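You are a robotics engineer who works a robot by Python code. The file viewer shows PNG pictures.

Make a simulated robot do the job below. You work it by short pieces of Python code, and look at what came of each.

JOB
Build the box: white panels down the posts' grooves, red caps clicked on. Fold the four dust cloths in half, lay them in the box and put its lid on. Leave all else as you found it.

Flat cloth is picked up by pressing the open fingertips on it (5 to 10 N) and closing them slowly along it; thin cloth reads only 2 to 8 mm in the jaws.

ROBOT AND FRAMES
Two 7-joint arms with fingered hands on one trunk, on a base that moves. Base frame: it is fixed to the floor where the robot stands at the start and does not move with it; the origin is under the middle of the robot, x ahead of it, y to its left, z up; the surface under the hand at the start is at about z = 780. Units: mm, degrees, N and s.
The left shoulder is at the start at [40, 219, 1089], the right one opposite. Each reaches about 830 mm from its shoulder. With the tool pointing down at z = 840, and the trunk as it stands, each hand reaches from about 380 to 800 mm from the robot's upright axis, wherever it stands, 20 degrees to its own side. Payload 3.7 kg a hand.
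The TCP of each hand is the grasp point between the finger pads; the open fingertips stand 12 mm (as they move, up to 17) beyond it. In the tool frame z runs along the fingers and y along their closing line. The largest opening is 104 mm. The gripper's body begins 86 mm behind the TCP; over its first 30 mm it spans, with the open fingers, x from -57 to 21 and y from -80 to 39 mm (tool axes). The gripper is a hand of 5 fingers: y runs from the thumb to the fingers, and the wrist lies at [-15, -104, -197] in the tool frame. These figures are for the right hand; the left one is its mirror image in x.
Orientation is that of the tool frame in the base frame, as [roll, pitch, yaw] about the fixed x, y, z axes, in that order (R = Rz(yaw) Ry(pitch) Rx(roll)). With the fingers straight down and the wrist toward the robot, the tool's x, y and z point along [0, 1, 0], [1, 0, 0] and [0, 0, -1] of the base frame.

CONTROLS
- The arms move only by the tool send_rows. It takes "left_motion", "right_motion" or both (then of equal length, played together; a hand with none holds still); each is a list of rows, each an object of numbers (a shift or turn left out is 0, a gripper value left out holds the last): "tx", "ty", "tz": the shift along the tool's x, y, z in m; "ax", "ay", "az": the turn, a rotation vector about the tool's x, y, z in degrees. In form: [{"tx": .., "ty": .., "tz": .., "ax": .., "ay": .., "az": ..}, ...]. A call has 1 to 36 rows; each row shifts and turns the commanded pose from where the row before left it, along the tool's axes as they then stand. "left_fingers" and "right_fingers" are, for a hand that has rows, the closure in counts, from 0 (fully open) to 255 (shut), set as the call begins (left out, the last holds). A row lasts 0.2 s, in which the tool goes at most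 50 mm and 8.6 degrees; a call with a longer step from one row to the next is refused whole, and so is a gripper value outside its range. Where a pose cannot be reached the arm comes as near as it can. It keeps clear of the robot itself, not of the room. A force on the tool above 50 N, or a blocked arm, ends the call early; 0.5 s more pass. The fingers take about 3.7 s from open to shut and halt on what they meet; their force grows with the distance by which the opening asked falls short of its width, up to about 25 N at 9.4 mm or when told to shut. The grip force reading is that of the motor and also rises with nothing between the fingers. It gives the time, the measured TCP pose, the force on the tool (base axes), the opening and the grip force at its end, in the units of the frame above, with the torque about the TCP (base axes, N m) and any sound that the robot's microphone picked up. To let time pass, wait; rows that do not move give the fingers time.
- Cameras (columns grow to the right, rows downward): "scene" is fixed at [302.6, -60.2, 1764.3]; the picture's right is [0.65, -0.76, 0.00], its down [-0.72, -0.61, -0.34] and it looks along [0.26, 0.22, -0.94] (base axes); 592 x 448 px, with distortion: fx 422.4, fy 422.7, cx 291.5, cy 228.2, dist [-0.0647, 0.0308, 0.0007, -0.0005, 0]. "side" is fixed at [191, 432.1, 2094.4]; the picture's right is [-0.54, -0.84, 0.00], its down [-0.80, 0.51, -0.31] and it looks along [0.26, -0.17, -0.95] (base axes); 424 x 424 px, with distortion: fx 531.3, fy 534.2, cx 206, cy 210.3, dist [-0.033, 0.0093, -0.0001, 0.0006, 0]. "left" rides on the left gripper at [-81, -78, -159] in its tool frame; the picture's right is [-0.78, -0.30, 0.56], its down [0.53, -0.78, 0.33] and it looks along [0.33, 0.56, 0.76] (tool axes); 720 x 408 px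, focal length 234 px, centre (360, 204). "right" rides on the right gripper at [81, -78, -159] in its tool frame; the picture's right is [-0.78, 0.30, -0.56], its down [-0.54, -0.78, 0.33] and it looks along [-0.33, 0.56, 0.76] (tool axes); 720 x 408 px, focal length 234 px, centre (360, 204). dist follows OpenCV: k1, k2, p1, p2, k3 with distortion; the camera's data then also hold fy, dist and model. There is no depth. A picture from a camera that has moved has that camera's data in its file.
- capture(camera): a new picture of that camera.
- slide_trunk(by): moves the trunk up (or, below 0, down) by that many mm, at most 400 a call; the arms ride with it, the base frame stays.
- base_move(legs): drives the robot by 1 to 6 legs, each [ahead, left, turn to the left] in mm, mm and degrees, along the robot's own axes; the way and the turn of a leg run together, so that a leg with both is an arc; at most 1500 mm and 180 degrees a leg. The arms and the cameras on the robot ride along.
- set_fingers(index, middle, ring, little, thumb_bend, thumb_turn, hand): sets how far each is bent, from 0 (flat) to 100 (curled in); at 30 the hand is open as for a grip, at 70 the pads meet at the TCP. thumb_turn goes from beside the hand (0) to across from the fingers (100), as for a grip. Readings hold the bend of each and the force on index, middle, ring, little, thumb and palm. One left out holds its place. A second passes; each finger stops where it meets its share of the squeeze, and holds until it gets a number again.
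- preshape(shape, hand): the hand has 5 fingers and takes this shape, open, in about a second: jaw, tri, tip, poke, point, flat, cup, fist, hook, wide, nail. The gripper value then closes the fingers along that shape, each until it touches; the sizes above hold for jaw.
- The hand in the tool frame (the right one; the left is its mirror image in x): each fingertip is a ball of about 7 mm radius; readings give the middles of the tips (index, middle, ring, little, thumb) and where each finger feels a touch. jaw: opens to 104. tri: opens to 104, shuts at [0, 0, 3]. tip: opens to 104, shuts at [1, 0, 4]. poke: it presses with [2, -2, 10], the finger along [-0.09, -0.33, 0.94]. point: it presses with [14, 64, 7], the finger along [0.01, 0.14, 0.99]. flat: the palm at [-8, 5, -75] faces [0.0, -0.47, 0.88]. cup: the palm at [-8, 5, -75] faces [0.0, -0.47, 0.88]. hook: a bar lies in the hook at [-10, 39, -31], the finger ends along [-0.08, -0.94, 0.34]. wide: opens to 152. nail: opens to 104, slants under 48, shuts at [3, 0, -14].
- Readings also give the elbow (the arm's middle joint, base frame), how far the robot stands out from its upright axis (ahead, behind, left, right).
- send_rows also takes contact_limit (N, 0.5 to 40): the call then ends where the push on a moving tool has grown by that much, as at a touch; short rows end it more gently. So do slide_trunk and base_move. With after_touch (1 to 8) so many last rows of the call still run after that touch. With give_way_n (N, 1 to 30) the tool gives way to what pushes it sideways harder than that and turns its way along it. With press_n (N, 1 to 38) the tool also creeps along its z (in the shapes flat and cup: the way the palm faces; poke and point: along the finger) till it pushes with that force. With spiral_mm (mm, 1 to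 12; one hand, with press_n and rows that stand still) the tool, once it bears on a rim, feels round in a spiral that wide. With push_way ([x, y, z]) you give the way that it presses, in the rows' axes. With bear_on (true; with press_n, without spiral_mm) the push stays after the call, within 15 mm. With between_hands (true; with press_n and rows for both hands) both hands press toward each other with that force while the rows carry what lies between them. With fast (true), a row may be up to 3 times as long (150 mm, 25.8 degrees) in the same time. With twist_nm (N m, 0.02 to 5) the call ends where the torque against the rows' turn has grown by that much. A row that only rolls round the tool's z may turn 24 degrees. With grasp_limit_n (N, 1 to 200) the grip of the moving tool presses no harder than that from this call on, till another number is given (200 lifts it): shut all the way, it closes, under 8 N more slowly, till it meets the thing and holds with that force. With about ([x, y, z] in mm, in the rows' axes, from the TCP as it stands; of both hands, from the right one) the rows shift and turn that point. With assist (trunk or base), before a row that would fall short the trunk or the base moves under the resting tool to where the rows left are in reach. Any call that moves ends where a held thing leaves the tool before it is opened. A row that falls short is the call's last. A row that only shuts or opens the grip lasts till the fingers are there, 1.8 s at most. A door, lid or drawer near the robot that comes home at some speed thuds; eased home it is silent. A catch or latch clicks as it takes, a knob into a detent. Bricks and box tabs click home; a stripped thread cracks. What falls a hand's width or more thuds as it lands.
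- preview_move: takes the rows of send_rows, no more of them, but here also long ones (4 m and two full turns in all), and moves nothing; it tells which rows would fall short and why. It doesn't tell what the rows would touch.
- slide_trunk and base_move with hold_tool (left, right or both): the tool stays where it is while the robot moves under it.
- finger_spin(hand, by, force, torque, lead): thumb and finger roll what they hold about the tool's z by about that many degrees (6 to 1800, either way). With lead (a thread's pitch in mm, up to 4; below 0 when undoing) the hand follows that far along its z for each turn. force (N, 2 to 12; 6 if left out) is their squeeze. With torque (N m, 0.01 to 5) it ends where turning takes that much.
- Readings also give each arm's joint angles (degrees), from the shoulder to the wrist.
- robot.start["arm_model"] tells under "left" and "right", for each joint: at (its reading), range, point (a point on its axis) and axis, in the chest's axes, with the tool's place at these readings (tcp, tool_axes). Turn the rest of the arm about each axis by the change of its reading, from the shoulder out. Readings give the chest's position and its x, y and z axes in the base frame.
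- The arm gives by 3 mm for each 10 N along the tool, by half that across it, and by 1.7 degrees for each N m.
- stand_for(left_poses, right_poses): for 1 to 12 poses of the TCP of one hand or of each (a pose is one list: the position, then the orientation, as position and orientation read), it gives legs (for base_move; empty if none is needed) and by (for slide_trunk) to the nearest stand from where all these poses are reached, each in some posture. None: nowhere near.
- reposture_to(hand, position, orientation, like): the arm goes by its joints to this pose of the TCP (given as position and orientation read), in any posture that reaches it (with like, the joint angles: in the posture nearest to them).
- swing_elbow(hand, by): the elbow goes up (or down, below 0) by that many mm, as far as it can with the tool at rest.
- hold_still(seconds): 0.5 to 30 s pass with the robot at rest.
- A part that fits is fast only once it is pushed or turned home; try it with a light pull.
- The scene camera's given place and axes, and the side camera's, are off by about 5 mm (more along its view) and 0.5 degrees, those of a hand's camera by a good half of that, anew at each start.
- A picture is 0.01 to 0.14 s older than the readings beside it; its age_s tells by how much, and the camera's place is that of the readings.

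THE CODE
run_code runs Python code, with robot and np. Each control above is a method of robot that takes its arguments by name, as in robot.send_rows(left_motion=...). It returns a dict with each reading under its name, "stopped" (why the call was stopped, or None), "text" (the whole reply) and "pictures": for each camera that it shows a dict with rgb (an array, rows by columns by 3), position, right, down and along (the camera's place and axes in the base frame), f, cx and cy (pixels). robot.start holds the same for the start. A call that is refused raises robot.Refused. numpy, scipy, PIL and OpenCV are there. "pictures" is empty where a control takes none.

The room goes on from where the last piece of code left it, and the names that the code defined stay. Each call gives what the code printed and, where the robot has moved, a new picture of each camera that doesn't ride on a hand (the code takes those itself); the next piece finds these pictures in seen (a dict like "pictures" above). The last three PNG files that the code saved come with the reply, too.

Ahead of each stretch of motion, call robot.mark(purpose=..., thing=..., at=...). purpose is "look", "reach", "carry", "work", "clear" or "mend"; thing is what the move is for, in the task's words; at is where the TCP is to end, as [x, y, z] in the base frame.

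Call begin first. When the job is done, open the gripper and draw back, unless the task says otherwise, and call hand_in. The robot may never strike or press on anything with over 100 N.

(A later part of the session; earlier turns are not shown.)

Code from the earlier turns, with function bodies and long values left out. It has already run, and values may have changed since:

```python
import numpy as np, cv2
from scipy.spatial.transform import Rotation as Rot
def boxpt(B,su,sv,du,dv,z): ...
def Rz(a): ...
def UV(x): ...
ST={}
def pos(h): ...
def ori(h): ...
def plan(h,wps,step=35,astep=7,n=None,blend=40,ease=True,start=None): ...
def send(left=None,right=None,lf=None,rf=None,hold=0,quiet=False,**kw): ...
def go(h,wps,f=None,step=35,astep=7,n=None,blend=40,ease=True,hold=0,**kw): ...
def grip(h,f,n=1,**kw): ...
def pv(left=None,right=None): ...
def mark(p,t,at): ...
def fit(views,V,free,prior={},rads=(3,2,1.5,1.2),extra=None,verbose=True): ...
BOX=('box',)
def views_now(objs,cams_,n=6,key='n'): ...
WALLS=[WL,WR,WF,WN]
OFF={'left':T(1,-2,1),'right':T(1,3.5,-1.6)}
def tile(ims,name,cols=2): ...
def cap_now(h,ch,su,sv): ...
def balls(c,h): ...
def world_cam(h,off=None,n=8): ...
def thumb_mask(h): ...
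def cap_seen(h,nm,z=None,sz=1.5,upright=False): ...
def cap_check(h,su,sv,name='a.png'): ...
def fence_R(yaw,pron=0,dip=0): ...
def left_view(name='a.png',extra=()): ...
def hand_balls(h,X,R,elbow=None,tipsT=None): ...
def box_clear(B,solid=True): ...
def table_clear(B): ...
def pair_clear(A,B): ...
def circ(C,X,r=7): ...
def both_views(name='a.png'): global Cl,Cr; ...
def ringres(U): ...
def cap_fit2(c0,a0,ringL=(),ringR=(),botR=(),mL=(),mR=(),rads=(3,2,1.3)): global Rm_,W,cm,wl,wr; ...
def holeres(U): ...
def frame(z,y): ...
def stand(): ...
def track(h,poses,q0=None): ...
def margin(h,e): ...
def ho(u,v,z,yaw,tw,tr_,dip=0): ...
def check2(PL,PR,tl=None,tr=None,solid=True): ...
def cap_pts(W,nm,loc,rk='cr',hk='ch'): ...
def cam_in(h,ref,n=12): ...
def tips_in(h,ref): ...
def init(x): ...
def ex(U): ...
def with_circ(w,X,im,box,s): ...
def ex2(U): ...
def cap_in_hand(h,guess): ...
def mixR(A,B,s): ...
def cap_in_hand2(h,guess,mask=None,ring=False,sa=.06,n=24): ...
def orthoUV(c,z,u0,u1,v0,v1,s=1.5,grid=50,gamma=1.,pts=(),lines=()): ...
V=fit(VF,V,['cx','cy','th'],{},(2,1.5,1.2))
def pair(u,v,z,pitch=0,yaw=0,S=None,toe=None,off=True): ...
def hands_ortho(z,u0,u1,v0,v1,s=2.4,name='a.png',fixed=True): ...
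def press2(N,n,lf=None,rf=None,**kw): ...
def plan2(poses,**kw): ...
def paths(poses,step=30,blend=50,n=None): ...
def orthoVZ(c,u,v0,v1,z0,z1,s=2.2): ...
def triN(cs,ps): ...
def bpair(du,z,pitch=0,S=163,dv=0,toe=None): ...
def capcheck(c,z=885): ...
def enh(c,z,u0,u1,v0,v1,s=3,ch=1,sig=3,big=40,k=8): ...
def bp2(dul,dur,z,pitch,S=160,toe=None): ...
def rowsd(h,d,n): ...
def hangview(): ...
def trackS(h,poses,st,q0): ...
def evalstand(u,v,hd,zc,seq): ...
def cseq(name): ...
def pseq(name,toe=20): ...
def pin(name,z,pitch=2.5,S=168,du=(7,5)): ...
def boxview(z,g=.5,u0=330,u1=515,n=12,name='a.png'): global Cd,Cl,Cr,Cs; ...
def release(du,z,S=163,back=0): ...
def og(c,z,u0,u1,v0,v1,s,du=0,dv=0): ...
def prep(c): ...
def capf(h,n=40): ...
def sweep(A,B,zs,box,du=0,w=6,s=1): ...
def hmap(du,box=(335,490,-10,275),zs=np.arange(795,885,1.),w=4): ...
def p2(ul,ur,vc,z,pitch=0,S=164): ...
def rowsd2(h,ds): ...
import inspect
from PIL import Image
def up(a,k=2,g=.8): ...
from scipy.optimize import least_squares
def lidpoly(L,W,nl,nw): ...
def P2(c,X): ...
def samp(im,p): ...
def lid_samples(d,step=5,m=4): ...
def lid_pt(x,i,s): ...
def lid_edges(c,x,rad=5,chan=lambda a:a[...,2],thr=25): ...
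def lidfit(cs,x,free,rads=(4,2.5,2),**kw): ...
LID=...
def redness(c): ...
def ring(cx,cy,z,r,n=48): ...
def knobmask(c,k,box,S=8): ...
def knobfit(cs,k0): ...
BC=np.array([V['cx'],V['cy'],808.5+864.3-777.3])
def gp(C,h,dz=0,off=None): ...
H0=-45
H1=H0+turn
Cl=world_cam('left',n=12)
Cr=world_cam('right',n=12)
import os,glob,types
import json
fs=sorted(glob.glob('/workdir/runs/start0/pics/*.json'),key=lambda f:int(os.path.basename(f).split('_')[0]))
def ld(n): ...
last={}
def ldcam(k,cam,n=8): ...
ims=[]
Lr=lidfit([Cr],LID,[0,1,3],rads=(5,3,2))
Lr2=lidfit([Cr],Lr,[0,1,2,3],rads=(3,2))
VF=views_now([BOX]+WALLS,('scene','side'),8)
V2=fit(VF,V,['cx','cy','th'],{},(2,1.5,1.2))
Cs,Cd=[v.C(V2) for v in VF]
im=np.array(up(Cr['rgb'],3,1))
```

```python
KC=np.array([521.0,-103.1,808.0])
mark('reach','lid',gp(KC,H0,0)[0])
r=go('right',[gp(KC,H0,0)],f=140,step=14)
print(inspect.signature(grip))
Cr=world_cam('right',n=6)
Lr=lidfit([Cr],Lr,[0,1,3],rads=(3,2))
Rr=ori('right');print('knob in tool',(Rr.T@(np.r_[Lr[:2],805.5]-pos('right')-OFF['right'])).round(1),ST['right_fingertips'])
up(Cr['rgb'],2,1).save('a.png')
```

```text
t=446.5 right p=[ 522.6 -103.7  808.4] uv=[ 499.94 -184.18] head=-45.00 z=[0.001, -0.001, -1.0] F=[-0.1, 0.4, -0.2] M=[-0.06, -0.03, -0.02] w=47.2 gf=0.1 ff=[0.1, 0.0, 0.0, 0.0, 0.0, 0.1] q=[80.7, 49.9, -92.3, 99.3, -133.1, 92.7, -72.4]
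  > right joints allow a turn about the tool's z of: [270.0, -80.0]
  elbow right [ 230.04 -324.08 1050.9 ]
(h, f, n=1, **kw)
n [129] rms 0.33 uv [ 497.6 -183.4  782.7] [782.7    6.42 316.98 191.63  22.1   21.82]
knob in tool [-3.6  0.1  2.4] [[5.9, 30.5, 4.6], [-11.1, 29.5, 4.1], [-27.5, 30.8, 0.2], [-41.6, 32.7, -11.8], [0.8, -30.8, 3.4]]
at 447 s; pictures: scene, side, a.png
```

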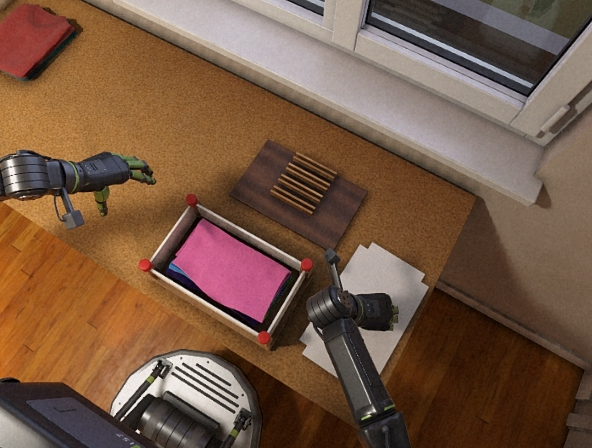

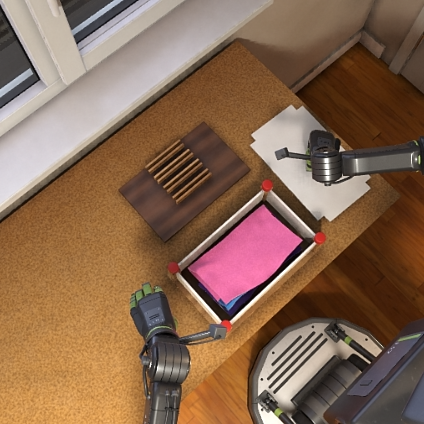

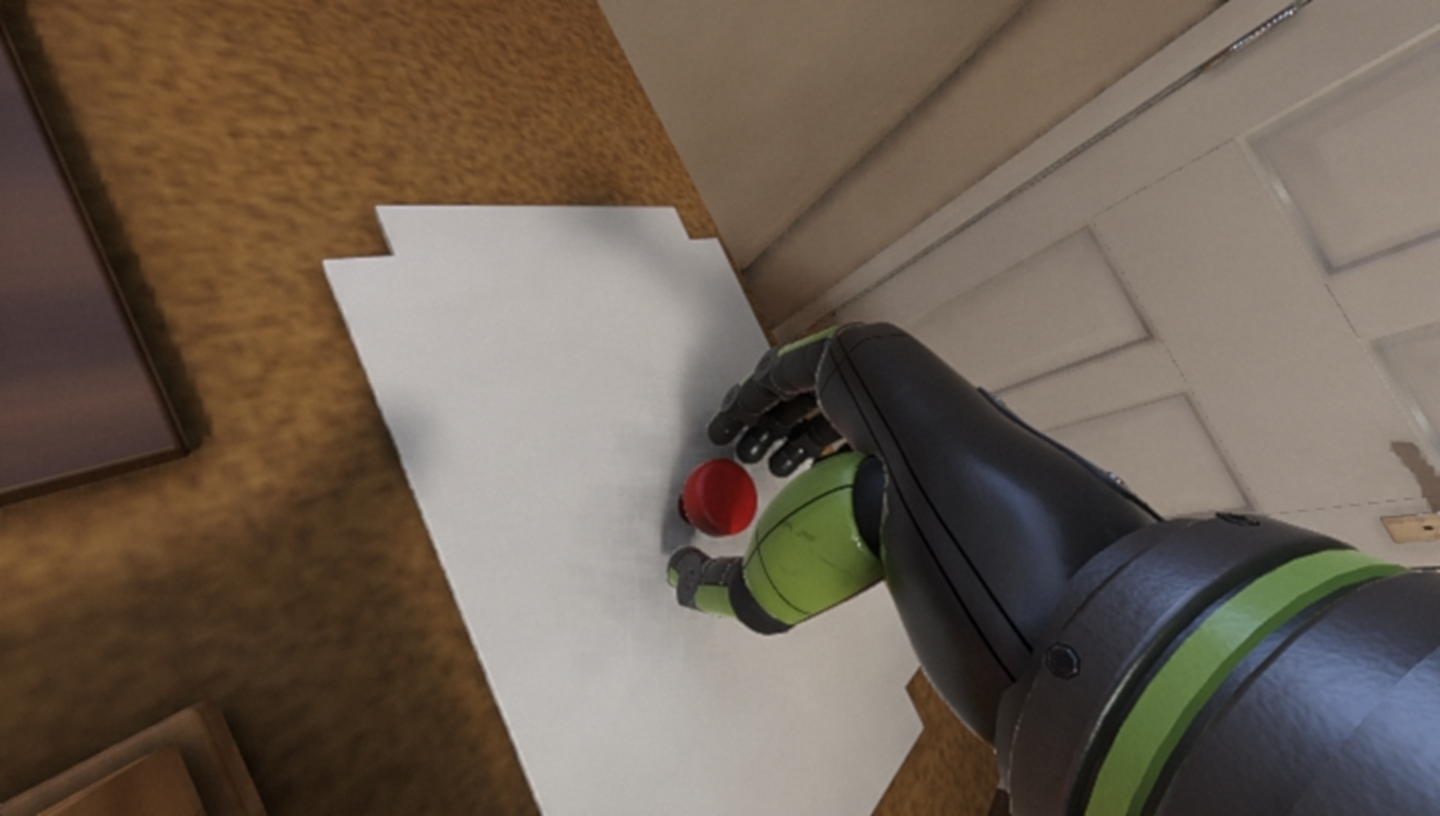

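```python
r=grip('right',255,n=1,grasp_limit_n=18)
print(ST['right_fingertips'],ST.get('right_touch'))
Cr=world_cam('right',n=6)
Lr=lidfit([Cr],Lr,[0,1,3],rads=(3,2))
Rr=ori('right');print('knob in tool',(Rr.T@(np.r_[Lr[:2],805.5]-pos('right')-OFF['right'])).round(1))
up(Cr['rgb'],2,1).save('a.png')
```

```text
t=450.6 right p=[ 522.8 -103.9  808.7] uv=[ 500.11 -184.4 ] head=-45.00 z=[0.002, -0.0, -1.0] F=[-0.3, 0.5, 0.4] M=[-0.06, -0.04, -0.03] w=24.4 gf=12.8 ff=[6.4, 4.8, 0.0, 0.1, 10.2, 0.0] q=[80.7, 50.0, -92.3, 99.3, -133.1, 92.6, -72.4]
  > left_mean force: [-0.09, -0.32, -0.64]
  > right_mean force: [-0.16, 0.46, -0.03]
  > right_touch: [[4.4, 14.8, 3.1], [-9.1, 14.5, 2.1], -, -, [-0.6, -14.9, 3.8]]
  > right joints allow a turn about the tool's z of: [270.0, -80.0]
  elbow right [ 230.15 -323.99 1051.9 ]
[[6.1, 19.2, 4.0], [-10.5, 20.1, 4.4], [-27.6, 14.1, -0.1], [-43.6, 16.4, -12.6], [0.7, -20.1, 2.4]] [[4.4, 14.8, 3.1], [-9.1, 14.5, 2.1], None, None, [-0.6, -14.9, 3.8]]
n [132] rms 0.36 uv [ 498.4 -184.1  782.7] [782.7    6.49 316.98 191.63  22.1   21.82]
knob in tool [-3.3  0.9  2.7]
at 451 s; pictures: scene, side, a.png
```

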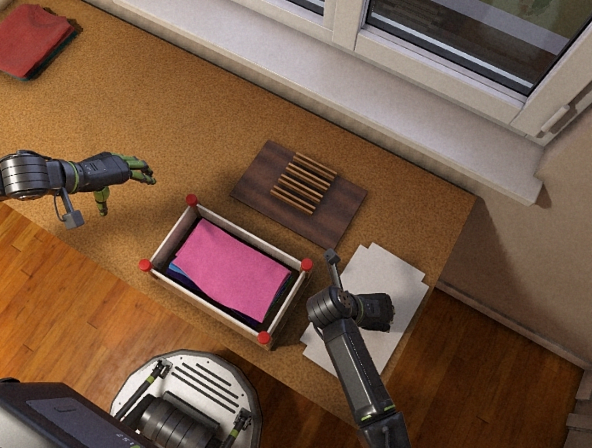

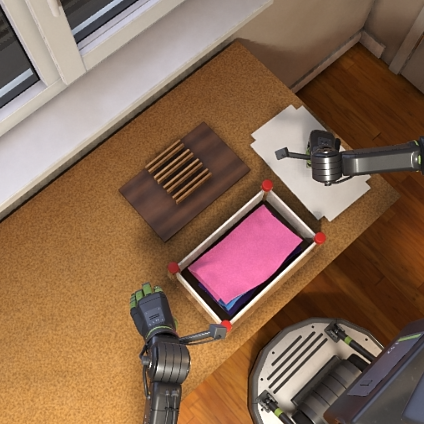

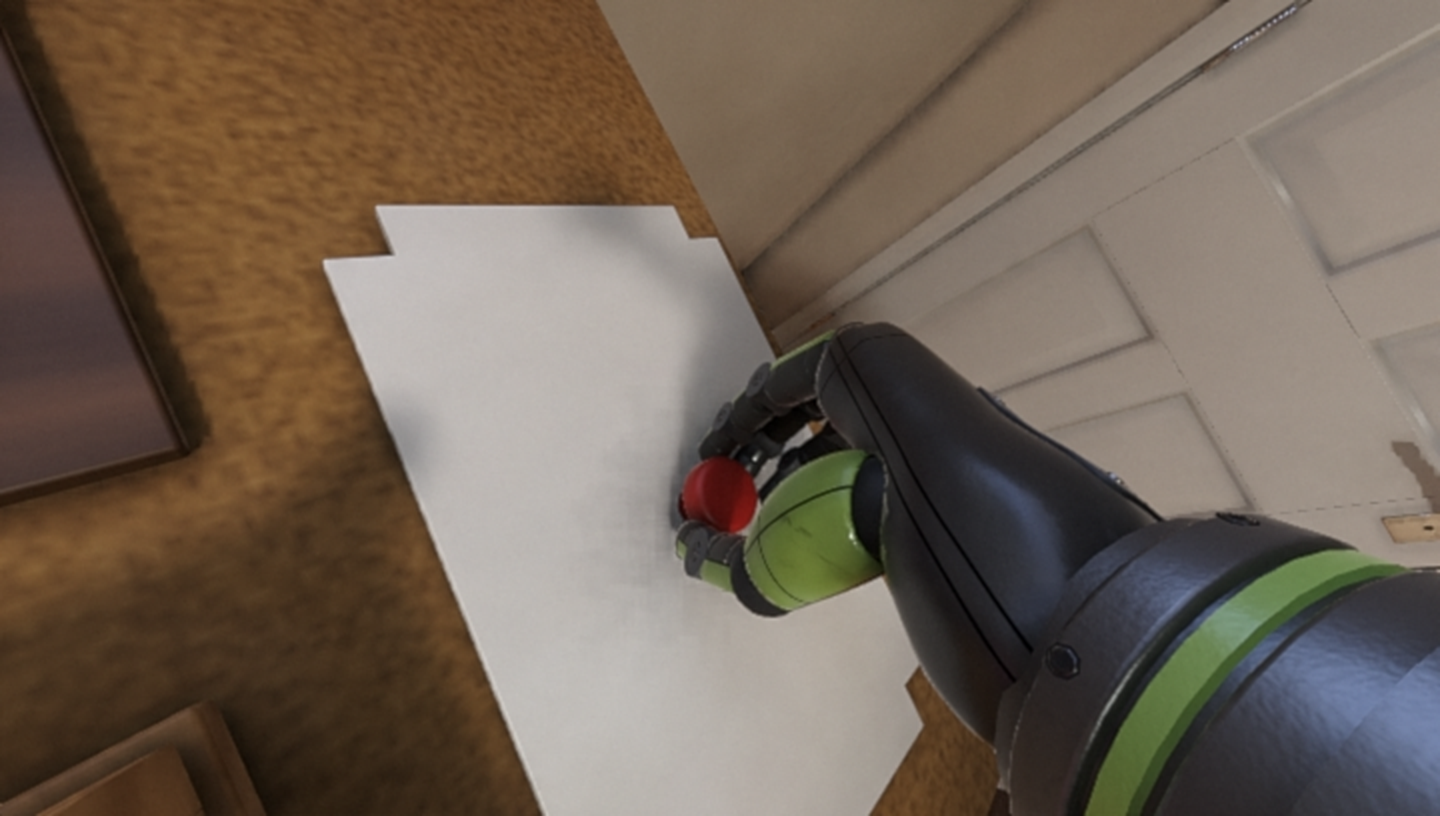

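```python
PG=pos('right').copy();RG=ori('right').copy()
mark('carry','lid',gp(BC,H1,0)[0])
r=go('right',[(PG+[0,0,30],RG)],step=8,hold=0)
print(ST['right_fingertips'],ST.get('right_touch'))
# 6-dof lid model
def lidX(x):
    return x[:3],Rz(x[3])@Rot.from_euler('xy',x[4:6],degrees=True).as_matrix()
LD=LID[4:8].copy();LS=lid_samples(LD);LPOLY=lidpoly(*LD)
LPT=np.array([np.r_[LPOLY[i]*(1-s)+LPOLY[(i+1)%12]*s,0] for i,s,nm in LS]);LNM=np.array([np.r_[nm,0] for i,s,nm in LS])
def edges6(c,x,rad,thr=25,vmin=85,th=5.4,mask=None):
    p,R=lidX(x);im=np.asarray(c['rgb'],float)[...,2];ds=np.arange(-rad-3,rad+3.01,.25);E=[]
    for j,(q,nm) in enumerate(zip(LPT,LNM)):
        X=p+R@q;N=R@nm
        if (np.asarray(c['position'])-X)@N>0: q=q-[0,0,th];X=p+R@q
        if mask is not None and not mask(q): continue
        if (X-c['position'])@c['along']<20: continue
        pp=P2(c,X+ds[:,None]*N)
        if (pp<1).any() or (pp[:,0]>im.shape[1]-2).any() or (pp[:,1]>im.shape[0]-2).any(): continue
        v=samp(im,pp);g=np.convolve(v,np.r_[-np.ones(6),np.ones(6)]/6,'valid');dd=(ds[5:-6]+ds[6:-5])/2;k=g.argmax()
        if g[k]<thr or k in(0,len(g)-1) or v[:4].mean()<vmin: continue
        w=np.clip(g-g[k]*.6,0,None)*(abs(dd-dd[k])<3);d=(w*dd).sum()/w.sum()
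        t=np.cross(nm,[0,0,1]);a,b=P2(c,np.array([X-R@t,X+R@t]));tt=(b-a)/np.linalg.norm(b-a)
        E.append((q,P2(c,X+d*N)[0],np.array([-tt[1],tt[0]])))
    return E
def fit6(cs,x,free=(0,1,2,3,4,5),rads=(5,3,2),show=None,**kw):
    x=np.array(x,float);free=list(free)
    for rad in rads:
        Es=[edges6(c,x,rad,**kw) for c in cs]
        def res(pp):
            y=x.copy();y[free]=pp;p,R=lidX(y)
            return np.concatenate([((P2(c,p+np.array([e[0] for e in E])@R.T)-np.array([e[1] for e in E]))*np.array([e[2] for e in E])).sum(1) for c,E in zip(cs,Es) if E])
        r=least_squares(res,x[free],loss='soft_l1',f_scale=.25);x[free]=r.x
    print('n',[len(E) for E in Es],'rms px',np.sqrt(np.mean(np.clip(r.fun,-1.5,1.5)**2)).round(2),'uv',UV(x[:3]).round(1),x[2:].round(2))
    if show:
        ims=[]
        for c,E in zip(cs,Es):
            im=np.array(up(c['rgb'],2,1));p,R=lidX(x)
            for q in P2(c,p+LPT@R.T): cv2.circle(im,tuple(np.clip(np.round((q+.5)*2-.5),-1e4,1e4).astype(int)),1,(0,255,255),-1)
            for e in E: cv2.circle(im,tuple(np.round((e[1]+.5)*2-.5).astype(int)),1,(255,0,255),-1)
            ims.append(Image.fromarray(im))
        tile(ims,show,cols=1 if len(ims)<3 else 2)
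    return x
def intool(x): p,R=lidX(x);Rr=ori('right');return Rr.T@(p-pos('right')-OFF['right']),Rr.T@R
def outtool(q,Q):
    Rr=ori('right');R=Rr@Q;e=Rot.from_matrix(R).as_euler('xyz',degrees=True);return np.r_[pos('right')+OFF['right']+Rr@q,e[2],e[0],e[1]]
x6=fit6([Cr],np.r_[Lr[:4],0,0])   # on the table, for reference
Cr=world_cam('right',n=6)
x6=fit6([Cr],x6+[0,0,29,0,0,0],show='a.png');IN=intool(x6);print(IN[0])
```

```text
t=452.3 right p=[ 522.5 -104.5  838.7] uv=[ 499.72 -184.95] head=-45.00 z=[0.002, -0.0, -1.0] F=[-0.2, 0.6, -2.6] M=[-0.09, -0.06, -0.05] w=22.8 gf=17.8 ff=[9.2, 7.0, 0.0, 0.1, 14.8, 0.0] q=[83.6, 50.7, -90.7, 100.7, -130.8, 95.5, -74.2]
  > right_touch: [[4.0, 14.5, 3.4], [-9.8, 15.5, 3.4], -, -, [0.5, -15.1, 3.2]]
  > right joints allow a turn about the tool's z of: [270.0, -80.0]
  elbow right [ 228.68 -326.9  1063.1 ]
[[6.1, 19.2, 4.0], [-10.5, 20.1, 4.4], [-27.6, 14.1, -0.1], [-43.6, 16.4, -12.6], [0.7, -18.4, 2.9]] [[4.0, 14.5, 3.4], [-9.8, 15.5, 3.4], None, None, [0.5, -15.1, 3.2]]
n [134] rms px 0.33 uv [ 498.6 -184.6  782.4] [782.41   6.4   -0.03   0.08]
n [130] rms px 0.32 uv [ 498.6 -185.5  812.2] [812.17   6.67  -0.62  -0.57]
[-3.45  1.84 26.03]
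at 453 s; pictures: scene, side, a.png
```

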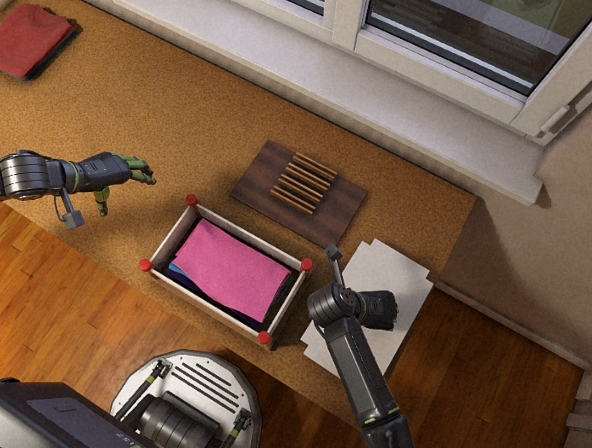

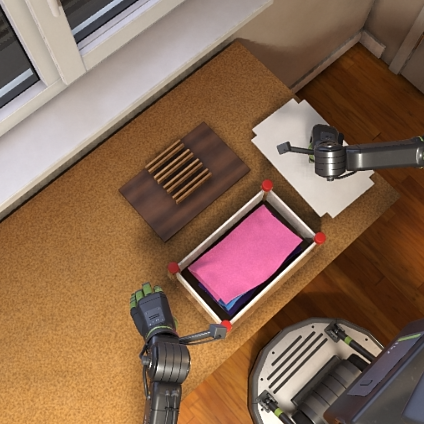

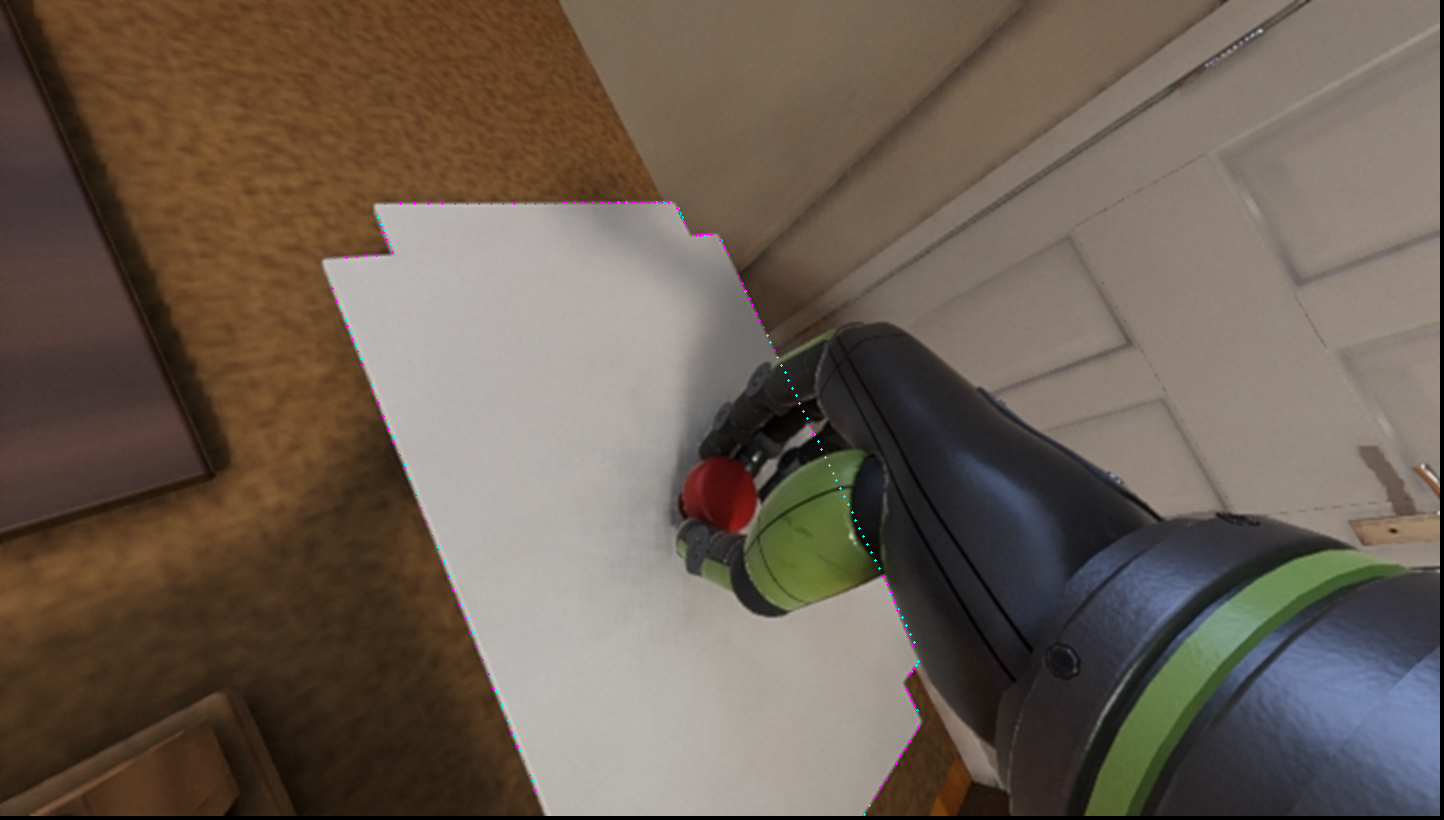

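```python
V=V2
def lidpose(x):
    p,R=lidX(np.array(x,float));Rt=R@IN[1].T;return (p-Rt@IN[0]-OFF['right'],Rt)
ZSEAT=864.3+5.4
XB=np.array([V['cx'],V['cy'],ZSEAT,V['th']+90,0,0])
def mix(s,z,sa=None): 
    sa=s if sa is None else sa
    y=x6*(1-s)+XB*s;y[3]=x6[3]*(1-sa)+XB[3]*sa;y[2]=z;return lidpose(y)
W=[mix(0,925,.04),mix(.5,930,.55),mix(.93,922,.96),mix(1,903)]
P=plan('right',W,step=28,astep=6,blend=50)
e=np.array(track('right',P))
gx,gy=np.meshgrid(np.linspace(-158,158,33),np.linspace(-96,96,21));G=np.c_[gx.ravel(),gy.ravel(),np.full(gx.size,-3)]
o=[]
for p,R in P:
    X=p+OFF['right']+R@IN[0]+G@(R@IN[1]).T;B=np.c_[X,np.full(len(X),3)]
    o.append((box_clear(B,True),pair_clear(hand_balls('left',pos('left'),ori('left'),np.array(ST['left_elbow'])),B),UV(X.T if False else X[0])[0]))
print(len(P));print(np.array(o).round().T[:2]);print(e[:,2:4].round().T)
print(pv(None,P))
```

```text
21
[[ 49.  50.  53.  52.  47.  39.  35.  36.  37.  37.  37.  37.  37.  36.  35.  34.  33.  32.  30.  19.  12.]
 [452. 446. 441. 432. 415. 397. 370. 335. 299. 265. 233. 205. 180. 158. 143. 135. 122. 104.  88.  75.  71.]]
[[1067. 1076. 1087. 1098. 1105. 1107. 1108. 1108. 1109. 1109. 1109. 1109. 1109. 1108. 1108. 1107. 1106. 1104. 1102. 1097. 1093.]
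 [   0.    0.    0.    0.    0.    0.    0.    0.    0.    0.    0.    0.    0.    0.    0.    0.    0.    0.    0.    0.    0.]]
every row is in reach
None
at 455 s; pictures: scene, side
```

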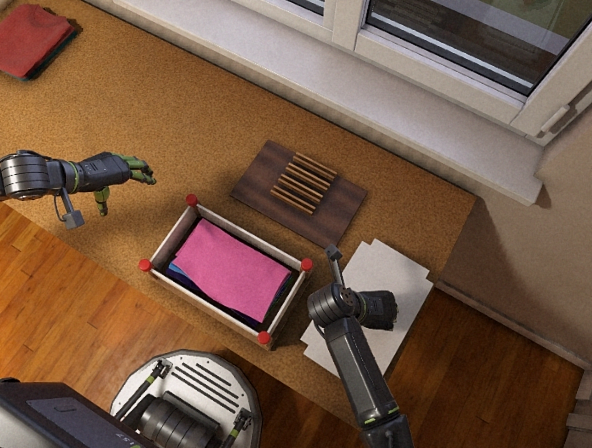

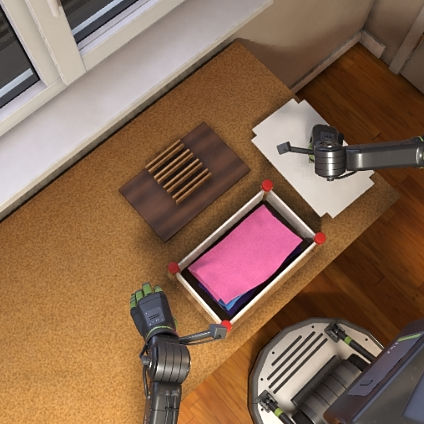

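```python
r=send(right=P)
print(ST['right_fingertips'],ST.get('right_touch'))
Cl=world_cam('left',n=8);Cr=world_cam('right',n=8);VS=views_now([BOX],('scene','side'),10);Cs,Cd=[v.C(V) for v in VS]
xp=outtool(*IN);print('pred',UV(xp[:3]).round(1),xp[2:].round(2),' box',UV(XB[:3]).round(1),XB[3])
xr=fit6([Cr],xp,rads=(3,2));xl=fit6([Cl],xp,rads=(5,3,2));xf=fit6([Cs,Cd],xp,free=(0,1,3),rads=(4,3,2))
tile([up(Cl['rgb']),up(Cr['rgb'])],'a.png',cols=1)
tile([orthoUV(c,895,300,530,-45,310,2.6,gamma=1) for c in(Cl,Cr,Cs,Cd)],'b.png')
```

```text
t=461.4 right p=[385.5 195.7 930.1] uv=[411.37 132.99] head=48.40 z=[-0.013, -0.012, -1.0] F=[0.0, 0.4, -2.3] M=[-0.05, 0.01, -0.01] w=22.4 gf=17.6 ff=[8.6, 6.8, 0.0, 0.0, 14.2, 0.1] q=[91.4, 29.9, -83.1, 112.8, -112.3, 71.4, -131.5]
  > right_touch: [[3.8, 14.0, 2.8], [-9.4, 15.6, 3.3], -, -, [-0.6, -15.3, 2.8]]
  > right joints allow a turn about the tool's z of: [340.0, -20.0]
  elbow right [ 295.15 -231.93 1094.9 ]
[[6.2, 18.7, 3.9], [-10.9, 19.0, 3.7], [-27.6, 14.1, -0.1], [-43.6, 16.4, -12.6], [-0.7, -19.8, 2.2]] [[3.8, 14.0, 2.8], [-9.4, 15.6, 3.3], None, None, [-0.6, -15.3, 2.8]]
pred [415.1 134.2 903.5] [903.54 100.07   0.24   0.11]  box [414.4 132.9 869.7] 100.05729534575124
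n [122] rms px 0.62 uv [410.7 132.9 902.8] [902.83  99.83  -2.95  -0.27]
n [98] rms px 0.38 uv [415.7 132.1 905.8] [905.75 101.06  -0.43   0.87]
n [146, 173] rms px 0.35 uv [415.5 132.8 903.5] [903.54 100.89   0.24   0.11]
at 462 s; pictures: scene, side, a.png, b.png
```

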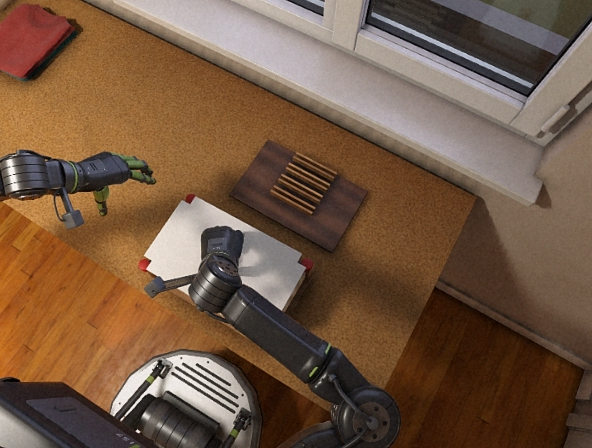

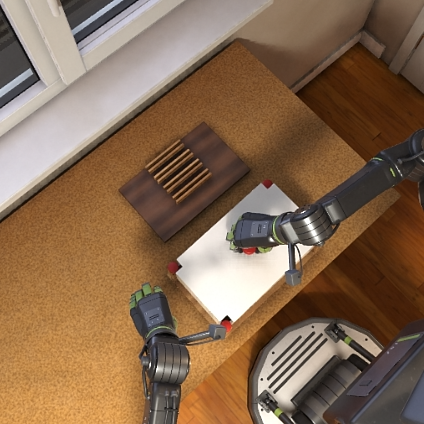

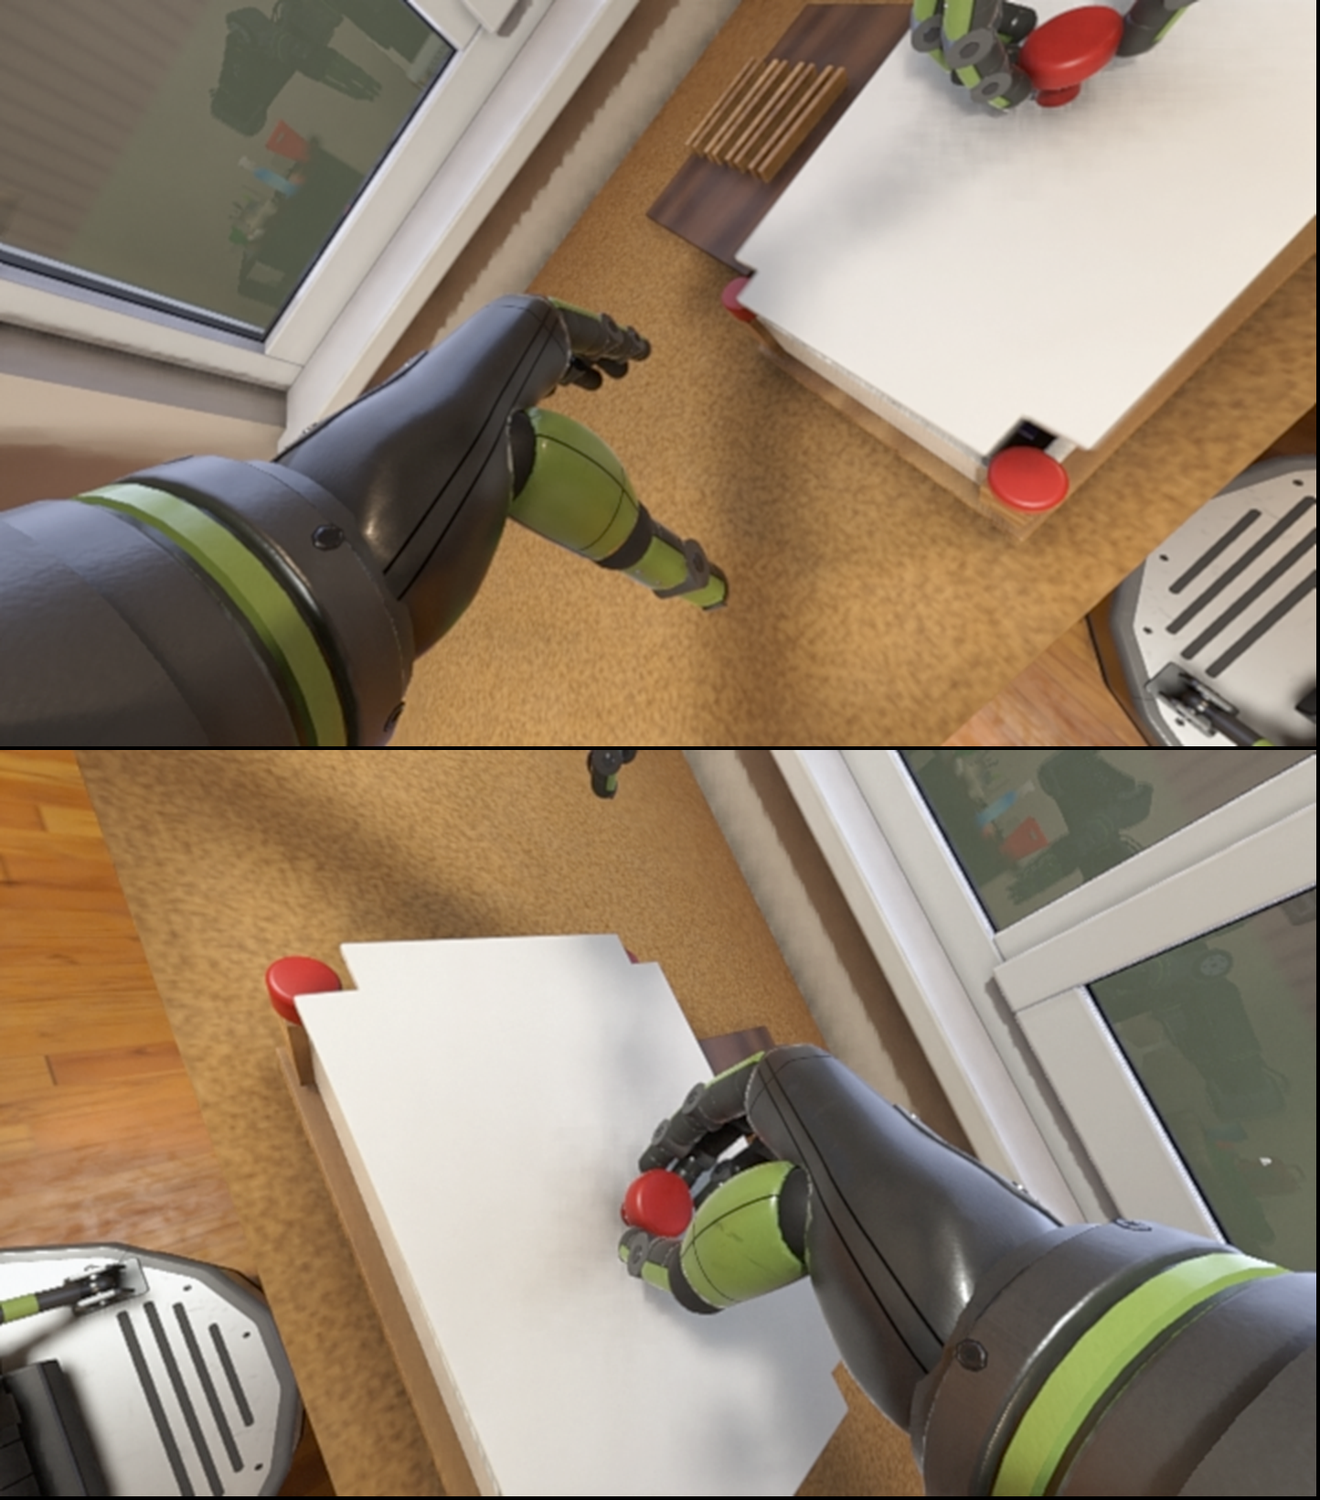

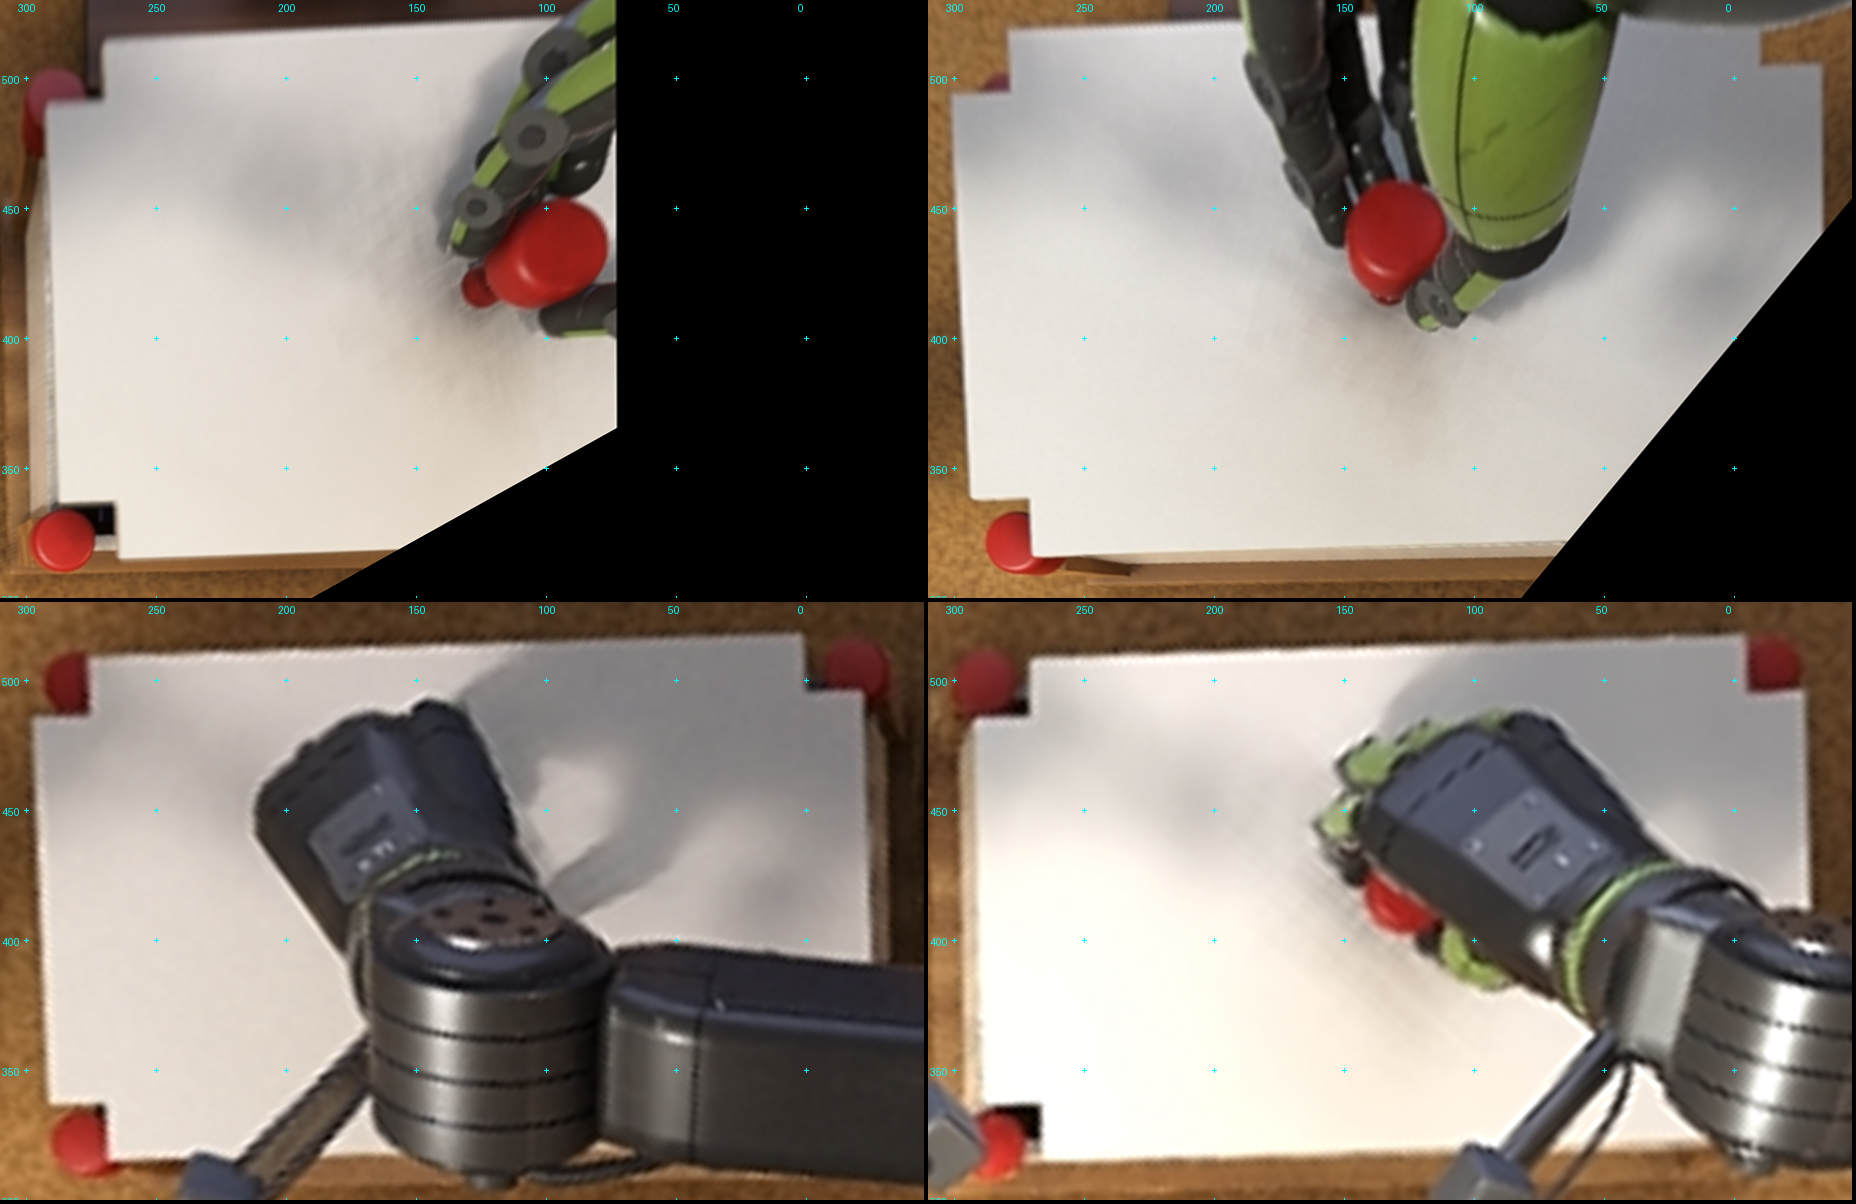

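```python
print('capcheck L',capcheck(Cl)); print('capcheck R',capcheck(Cr))
xf6=fit6([Cs,Cd],xf,rads=(3,2))
x0=xf.copy();x0[2]=904.5;x0[5]=.6
xj=fit6([Cs,Cd,Cl],x0,rads=(2.5,2))
xr=fit6([Cr],x0,rads=(4,3,2),thr=12,show='a.png')
xl=fit6([Cl],x0,rads=(3,2),thr=12,show='b.png')
```

```text
capcheck L [<PIL.Image.Image image mode=RGB size=360x360 at 0x7F520CB9E7B0>, <PIL.Image.Image image mode=RGB size=360x360 at 0x7F520CB9D950>]
capcheck R [<PIL.Image.Image image mode=RGB size=360x360 at 0x7F520CB9E7B0>, <PIL.Image.Image image mode=RGB size=360x360 at 0x7F520CB9D950>, <PIL.Image.Image image mode=RGB size=360x360 at 0x7F520CB9C730>]
n [146, 177] rms px 0.29 uv [414.7 133.2 904. ] [903.98 100.7   -1.81   0.81]
n [145, 177, 98] rms px 0.4 uv [415.1 132.5 904.9] [904.93 100.82  -0.85   0.59]
n [128] rms px 0.63 uv [410.7 132.6 902.8] [902.82  99.85  -2.86  -0.39]
n [98] rms px 0.38 uv [415.7 132.1 905.8] [905.75 101.06  -0.43   0.87]
at 462 s; pictures: a.png, b.png
```

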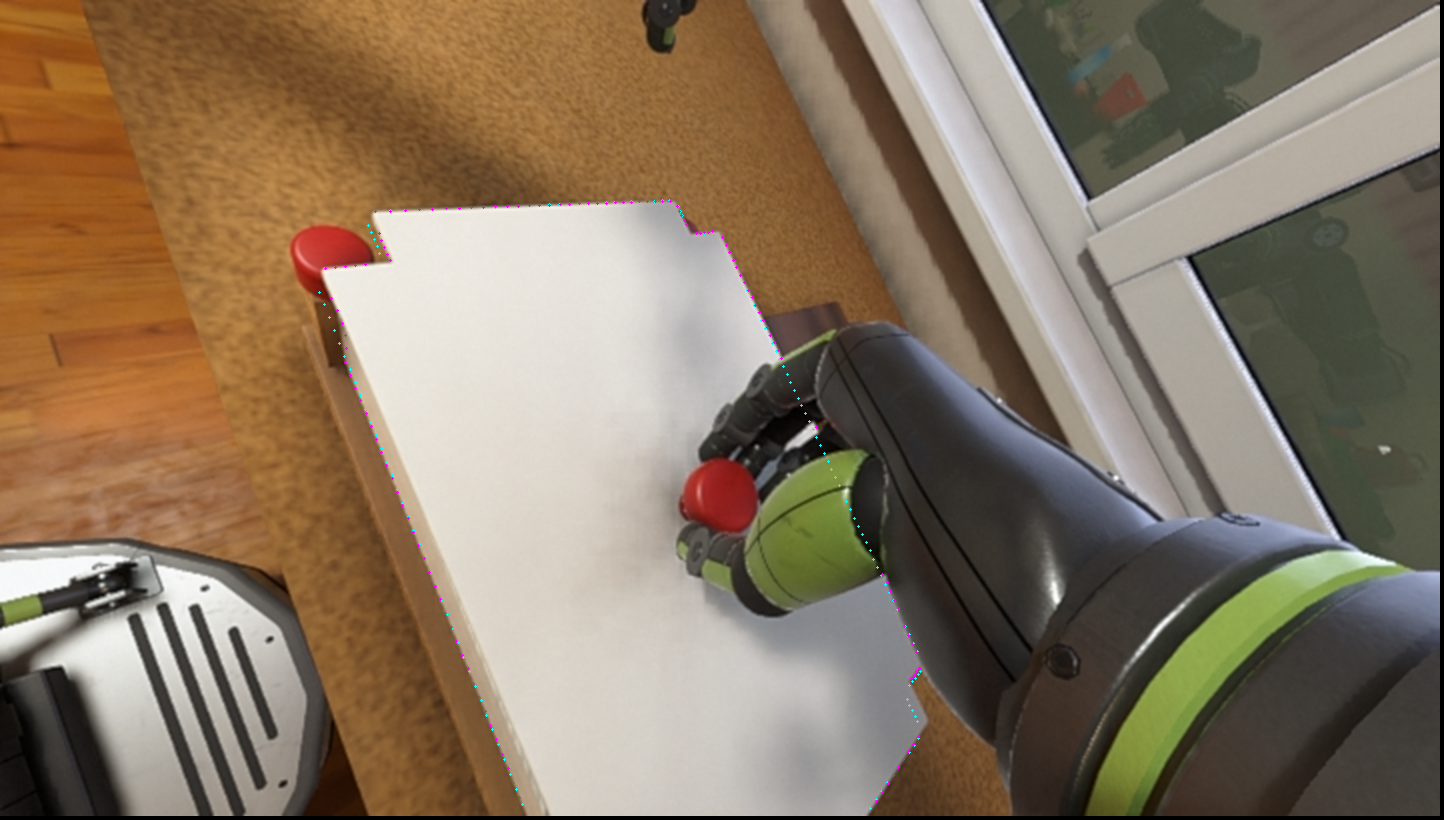

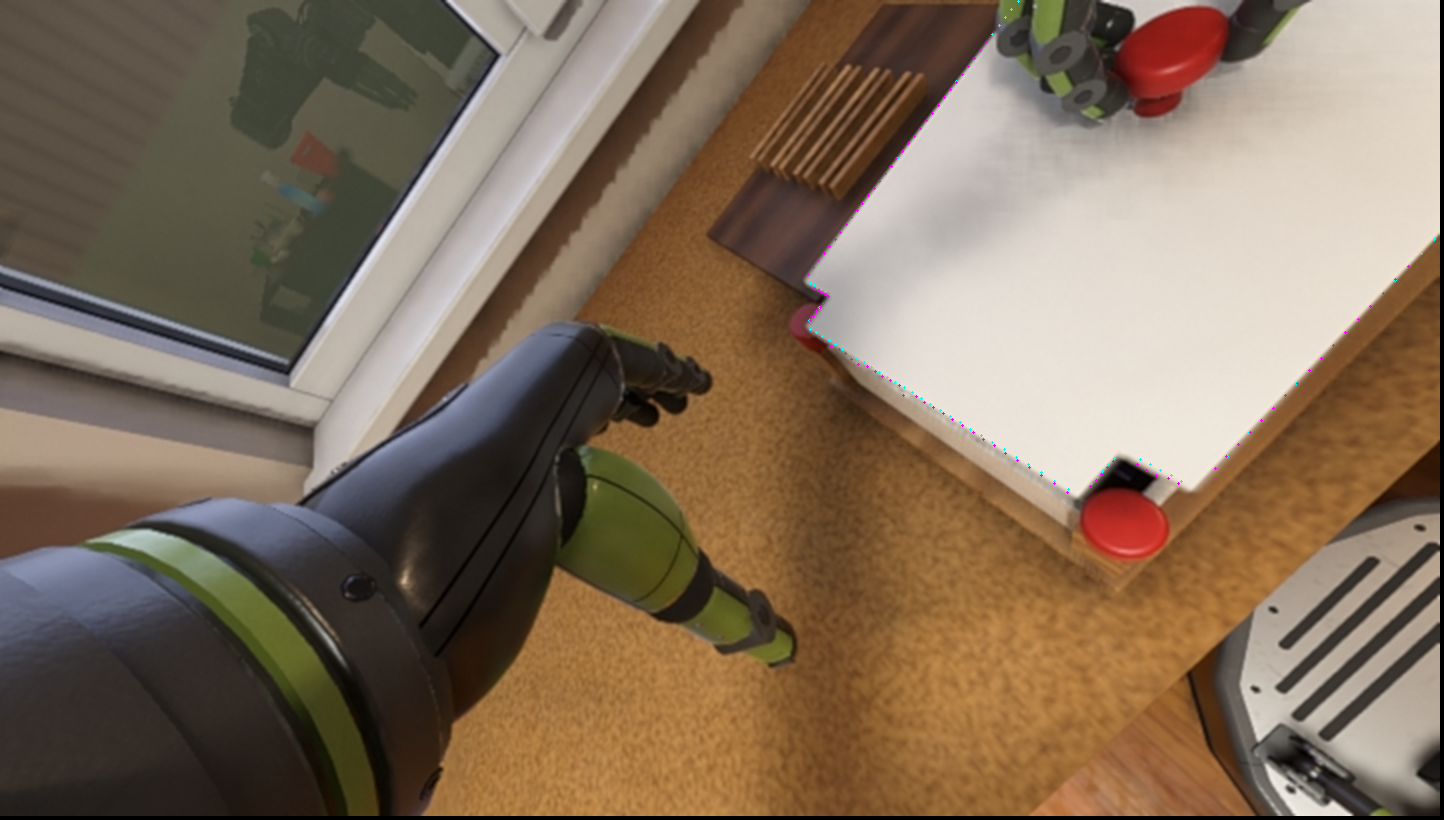

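```python
mk=lambda q:not(q[1]>90 and q[0]<115)
xr=fit6([Cr],xj,rads=(5,3,2),mask=mk,show='a.png')
xa=fit6([Cs,Cd,Cl,Cr],xj,rads=(3,2),mask=mk)
xf6=fit6([Cs,Cd],xj,rads=(2,),free=(0,1,2,3))
# caps as seen by the hand cameras
def capfit(c,su,sv,z=885,r=12.55):
    C0=boxpt(V,su,sv,0,0,z);im=redness(c);t=np.linspace(0,2*np.pi,72,endpoint=False);ds=np.arange(-5,5.01,.25);Q=[]
    g0=np.asarray(c['rgb'],float)[...,2]
    for a in t:
        n=np.array([np.cos(a),np.sin(a),0]);zz=z-1.5 if (np.asarray(c['position'])-C0)@n<0 else None
        if zz is None: continue
        X=np.r_[C0[:2],zz]+(r+ds[:,None])*n;pp=P2(c,X);v=samp(im,pp);b=samp(g0,pp)
        if v[:6].mean()<.35 or v[-6:].mean()>.3 or b[-6:].mean()>120: continue
        k=np.argmax(v<(v[:6].mean()+v[-6:].mean())/2);Q.append((n[:2],ds[k]))
    if len(Q)<8: return None
    A=np.array([q[0] for q in Q]);d=np.linalg.lstsq(A,np.array([q[1] for q in Q]),rcond=None)[0];return len(Q),UV(np.r_[d,0]).round(1)
for nm,c in(('L',Cl),('R',Cr),('S',Cs),('D',Cd)):
    print(nm,[(su,sv,capfit(c,su,sv)) for su in(1,-1) for sv in(1,-1) if (lambda p:0<p[0]<c['rgb'].shape[1] and 0<p[1]<c['rgb'].shape[0])(P2(c,boxpt(V,su,sv,0,0,885))[0])])
tile(capcheck(Cl)+capcheck(Cr),'b.png',cols=3)
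```

```text
n [90] rms px 0.25 uv [415.4 133.7 903.5] [903.53 100.55  -1.63   0.41]
n [134, 132, 84, 92] rms px 0.41 uv [415.3 132.5 904.2] [904.2  100.91  -1.08   0.05]
n [145, 177] rms px 0.28 uv [415.  133.  904.2] [904.18 100.77  -0.85   0.59]
L [(1, 1, None), (-1, 1, (26, array([ 1.6, -1.1,  0. ])))]
R [(1, 1, None), (1, -1, None), (-1, 1, (36, array([0.7, 0.3, 0. ])))]
S [(1, 1, (33, array([-0.2, -0.6,  0. ]))), (1, -1, (36, array([-0. , -0.1,  0. ]))), (-1, 1, (30, array([ 0.3, -0.3,  0. ]))), (-1, -1, None)]
D [(1, 1, (31, array([ 0.3, -0.1,  0. ]))), (1, -1, (32, array([-0.2,  0.4,  0. ]))), (-1, 1, (20, array([ 2.8, -1.5,  0. ]))), (-1, -1, None)]
at 462 s; pictures: a.png, b.png
```

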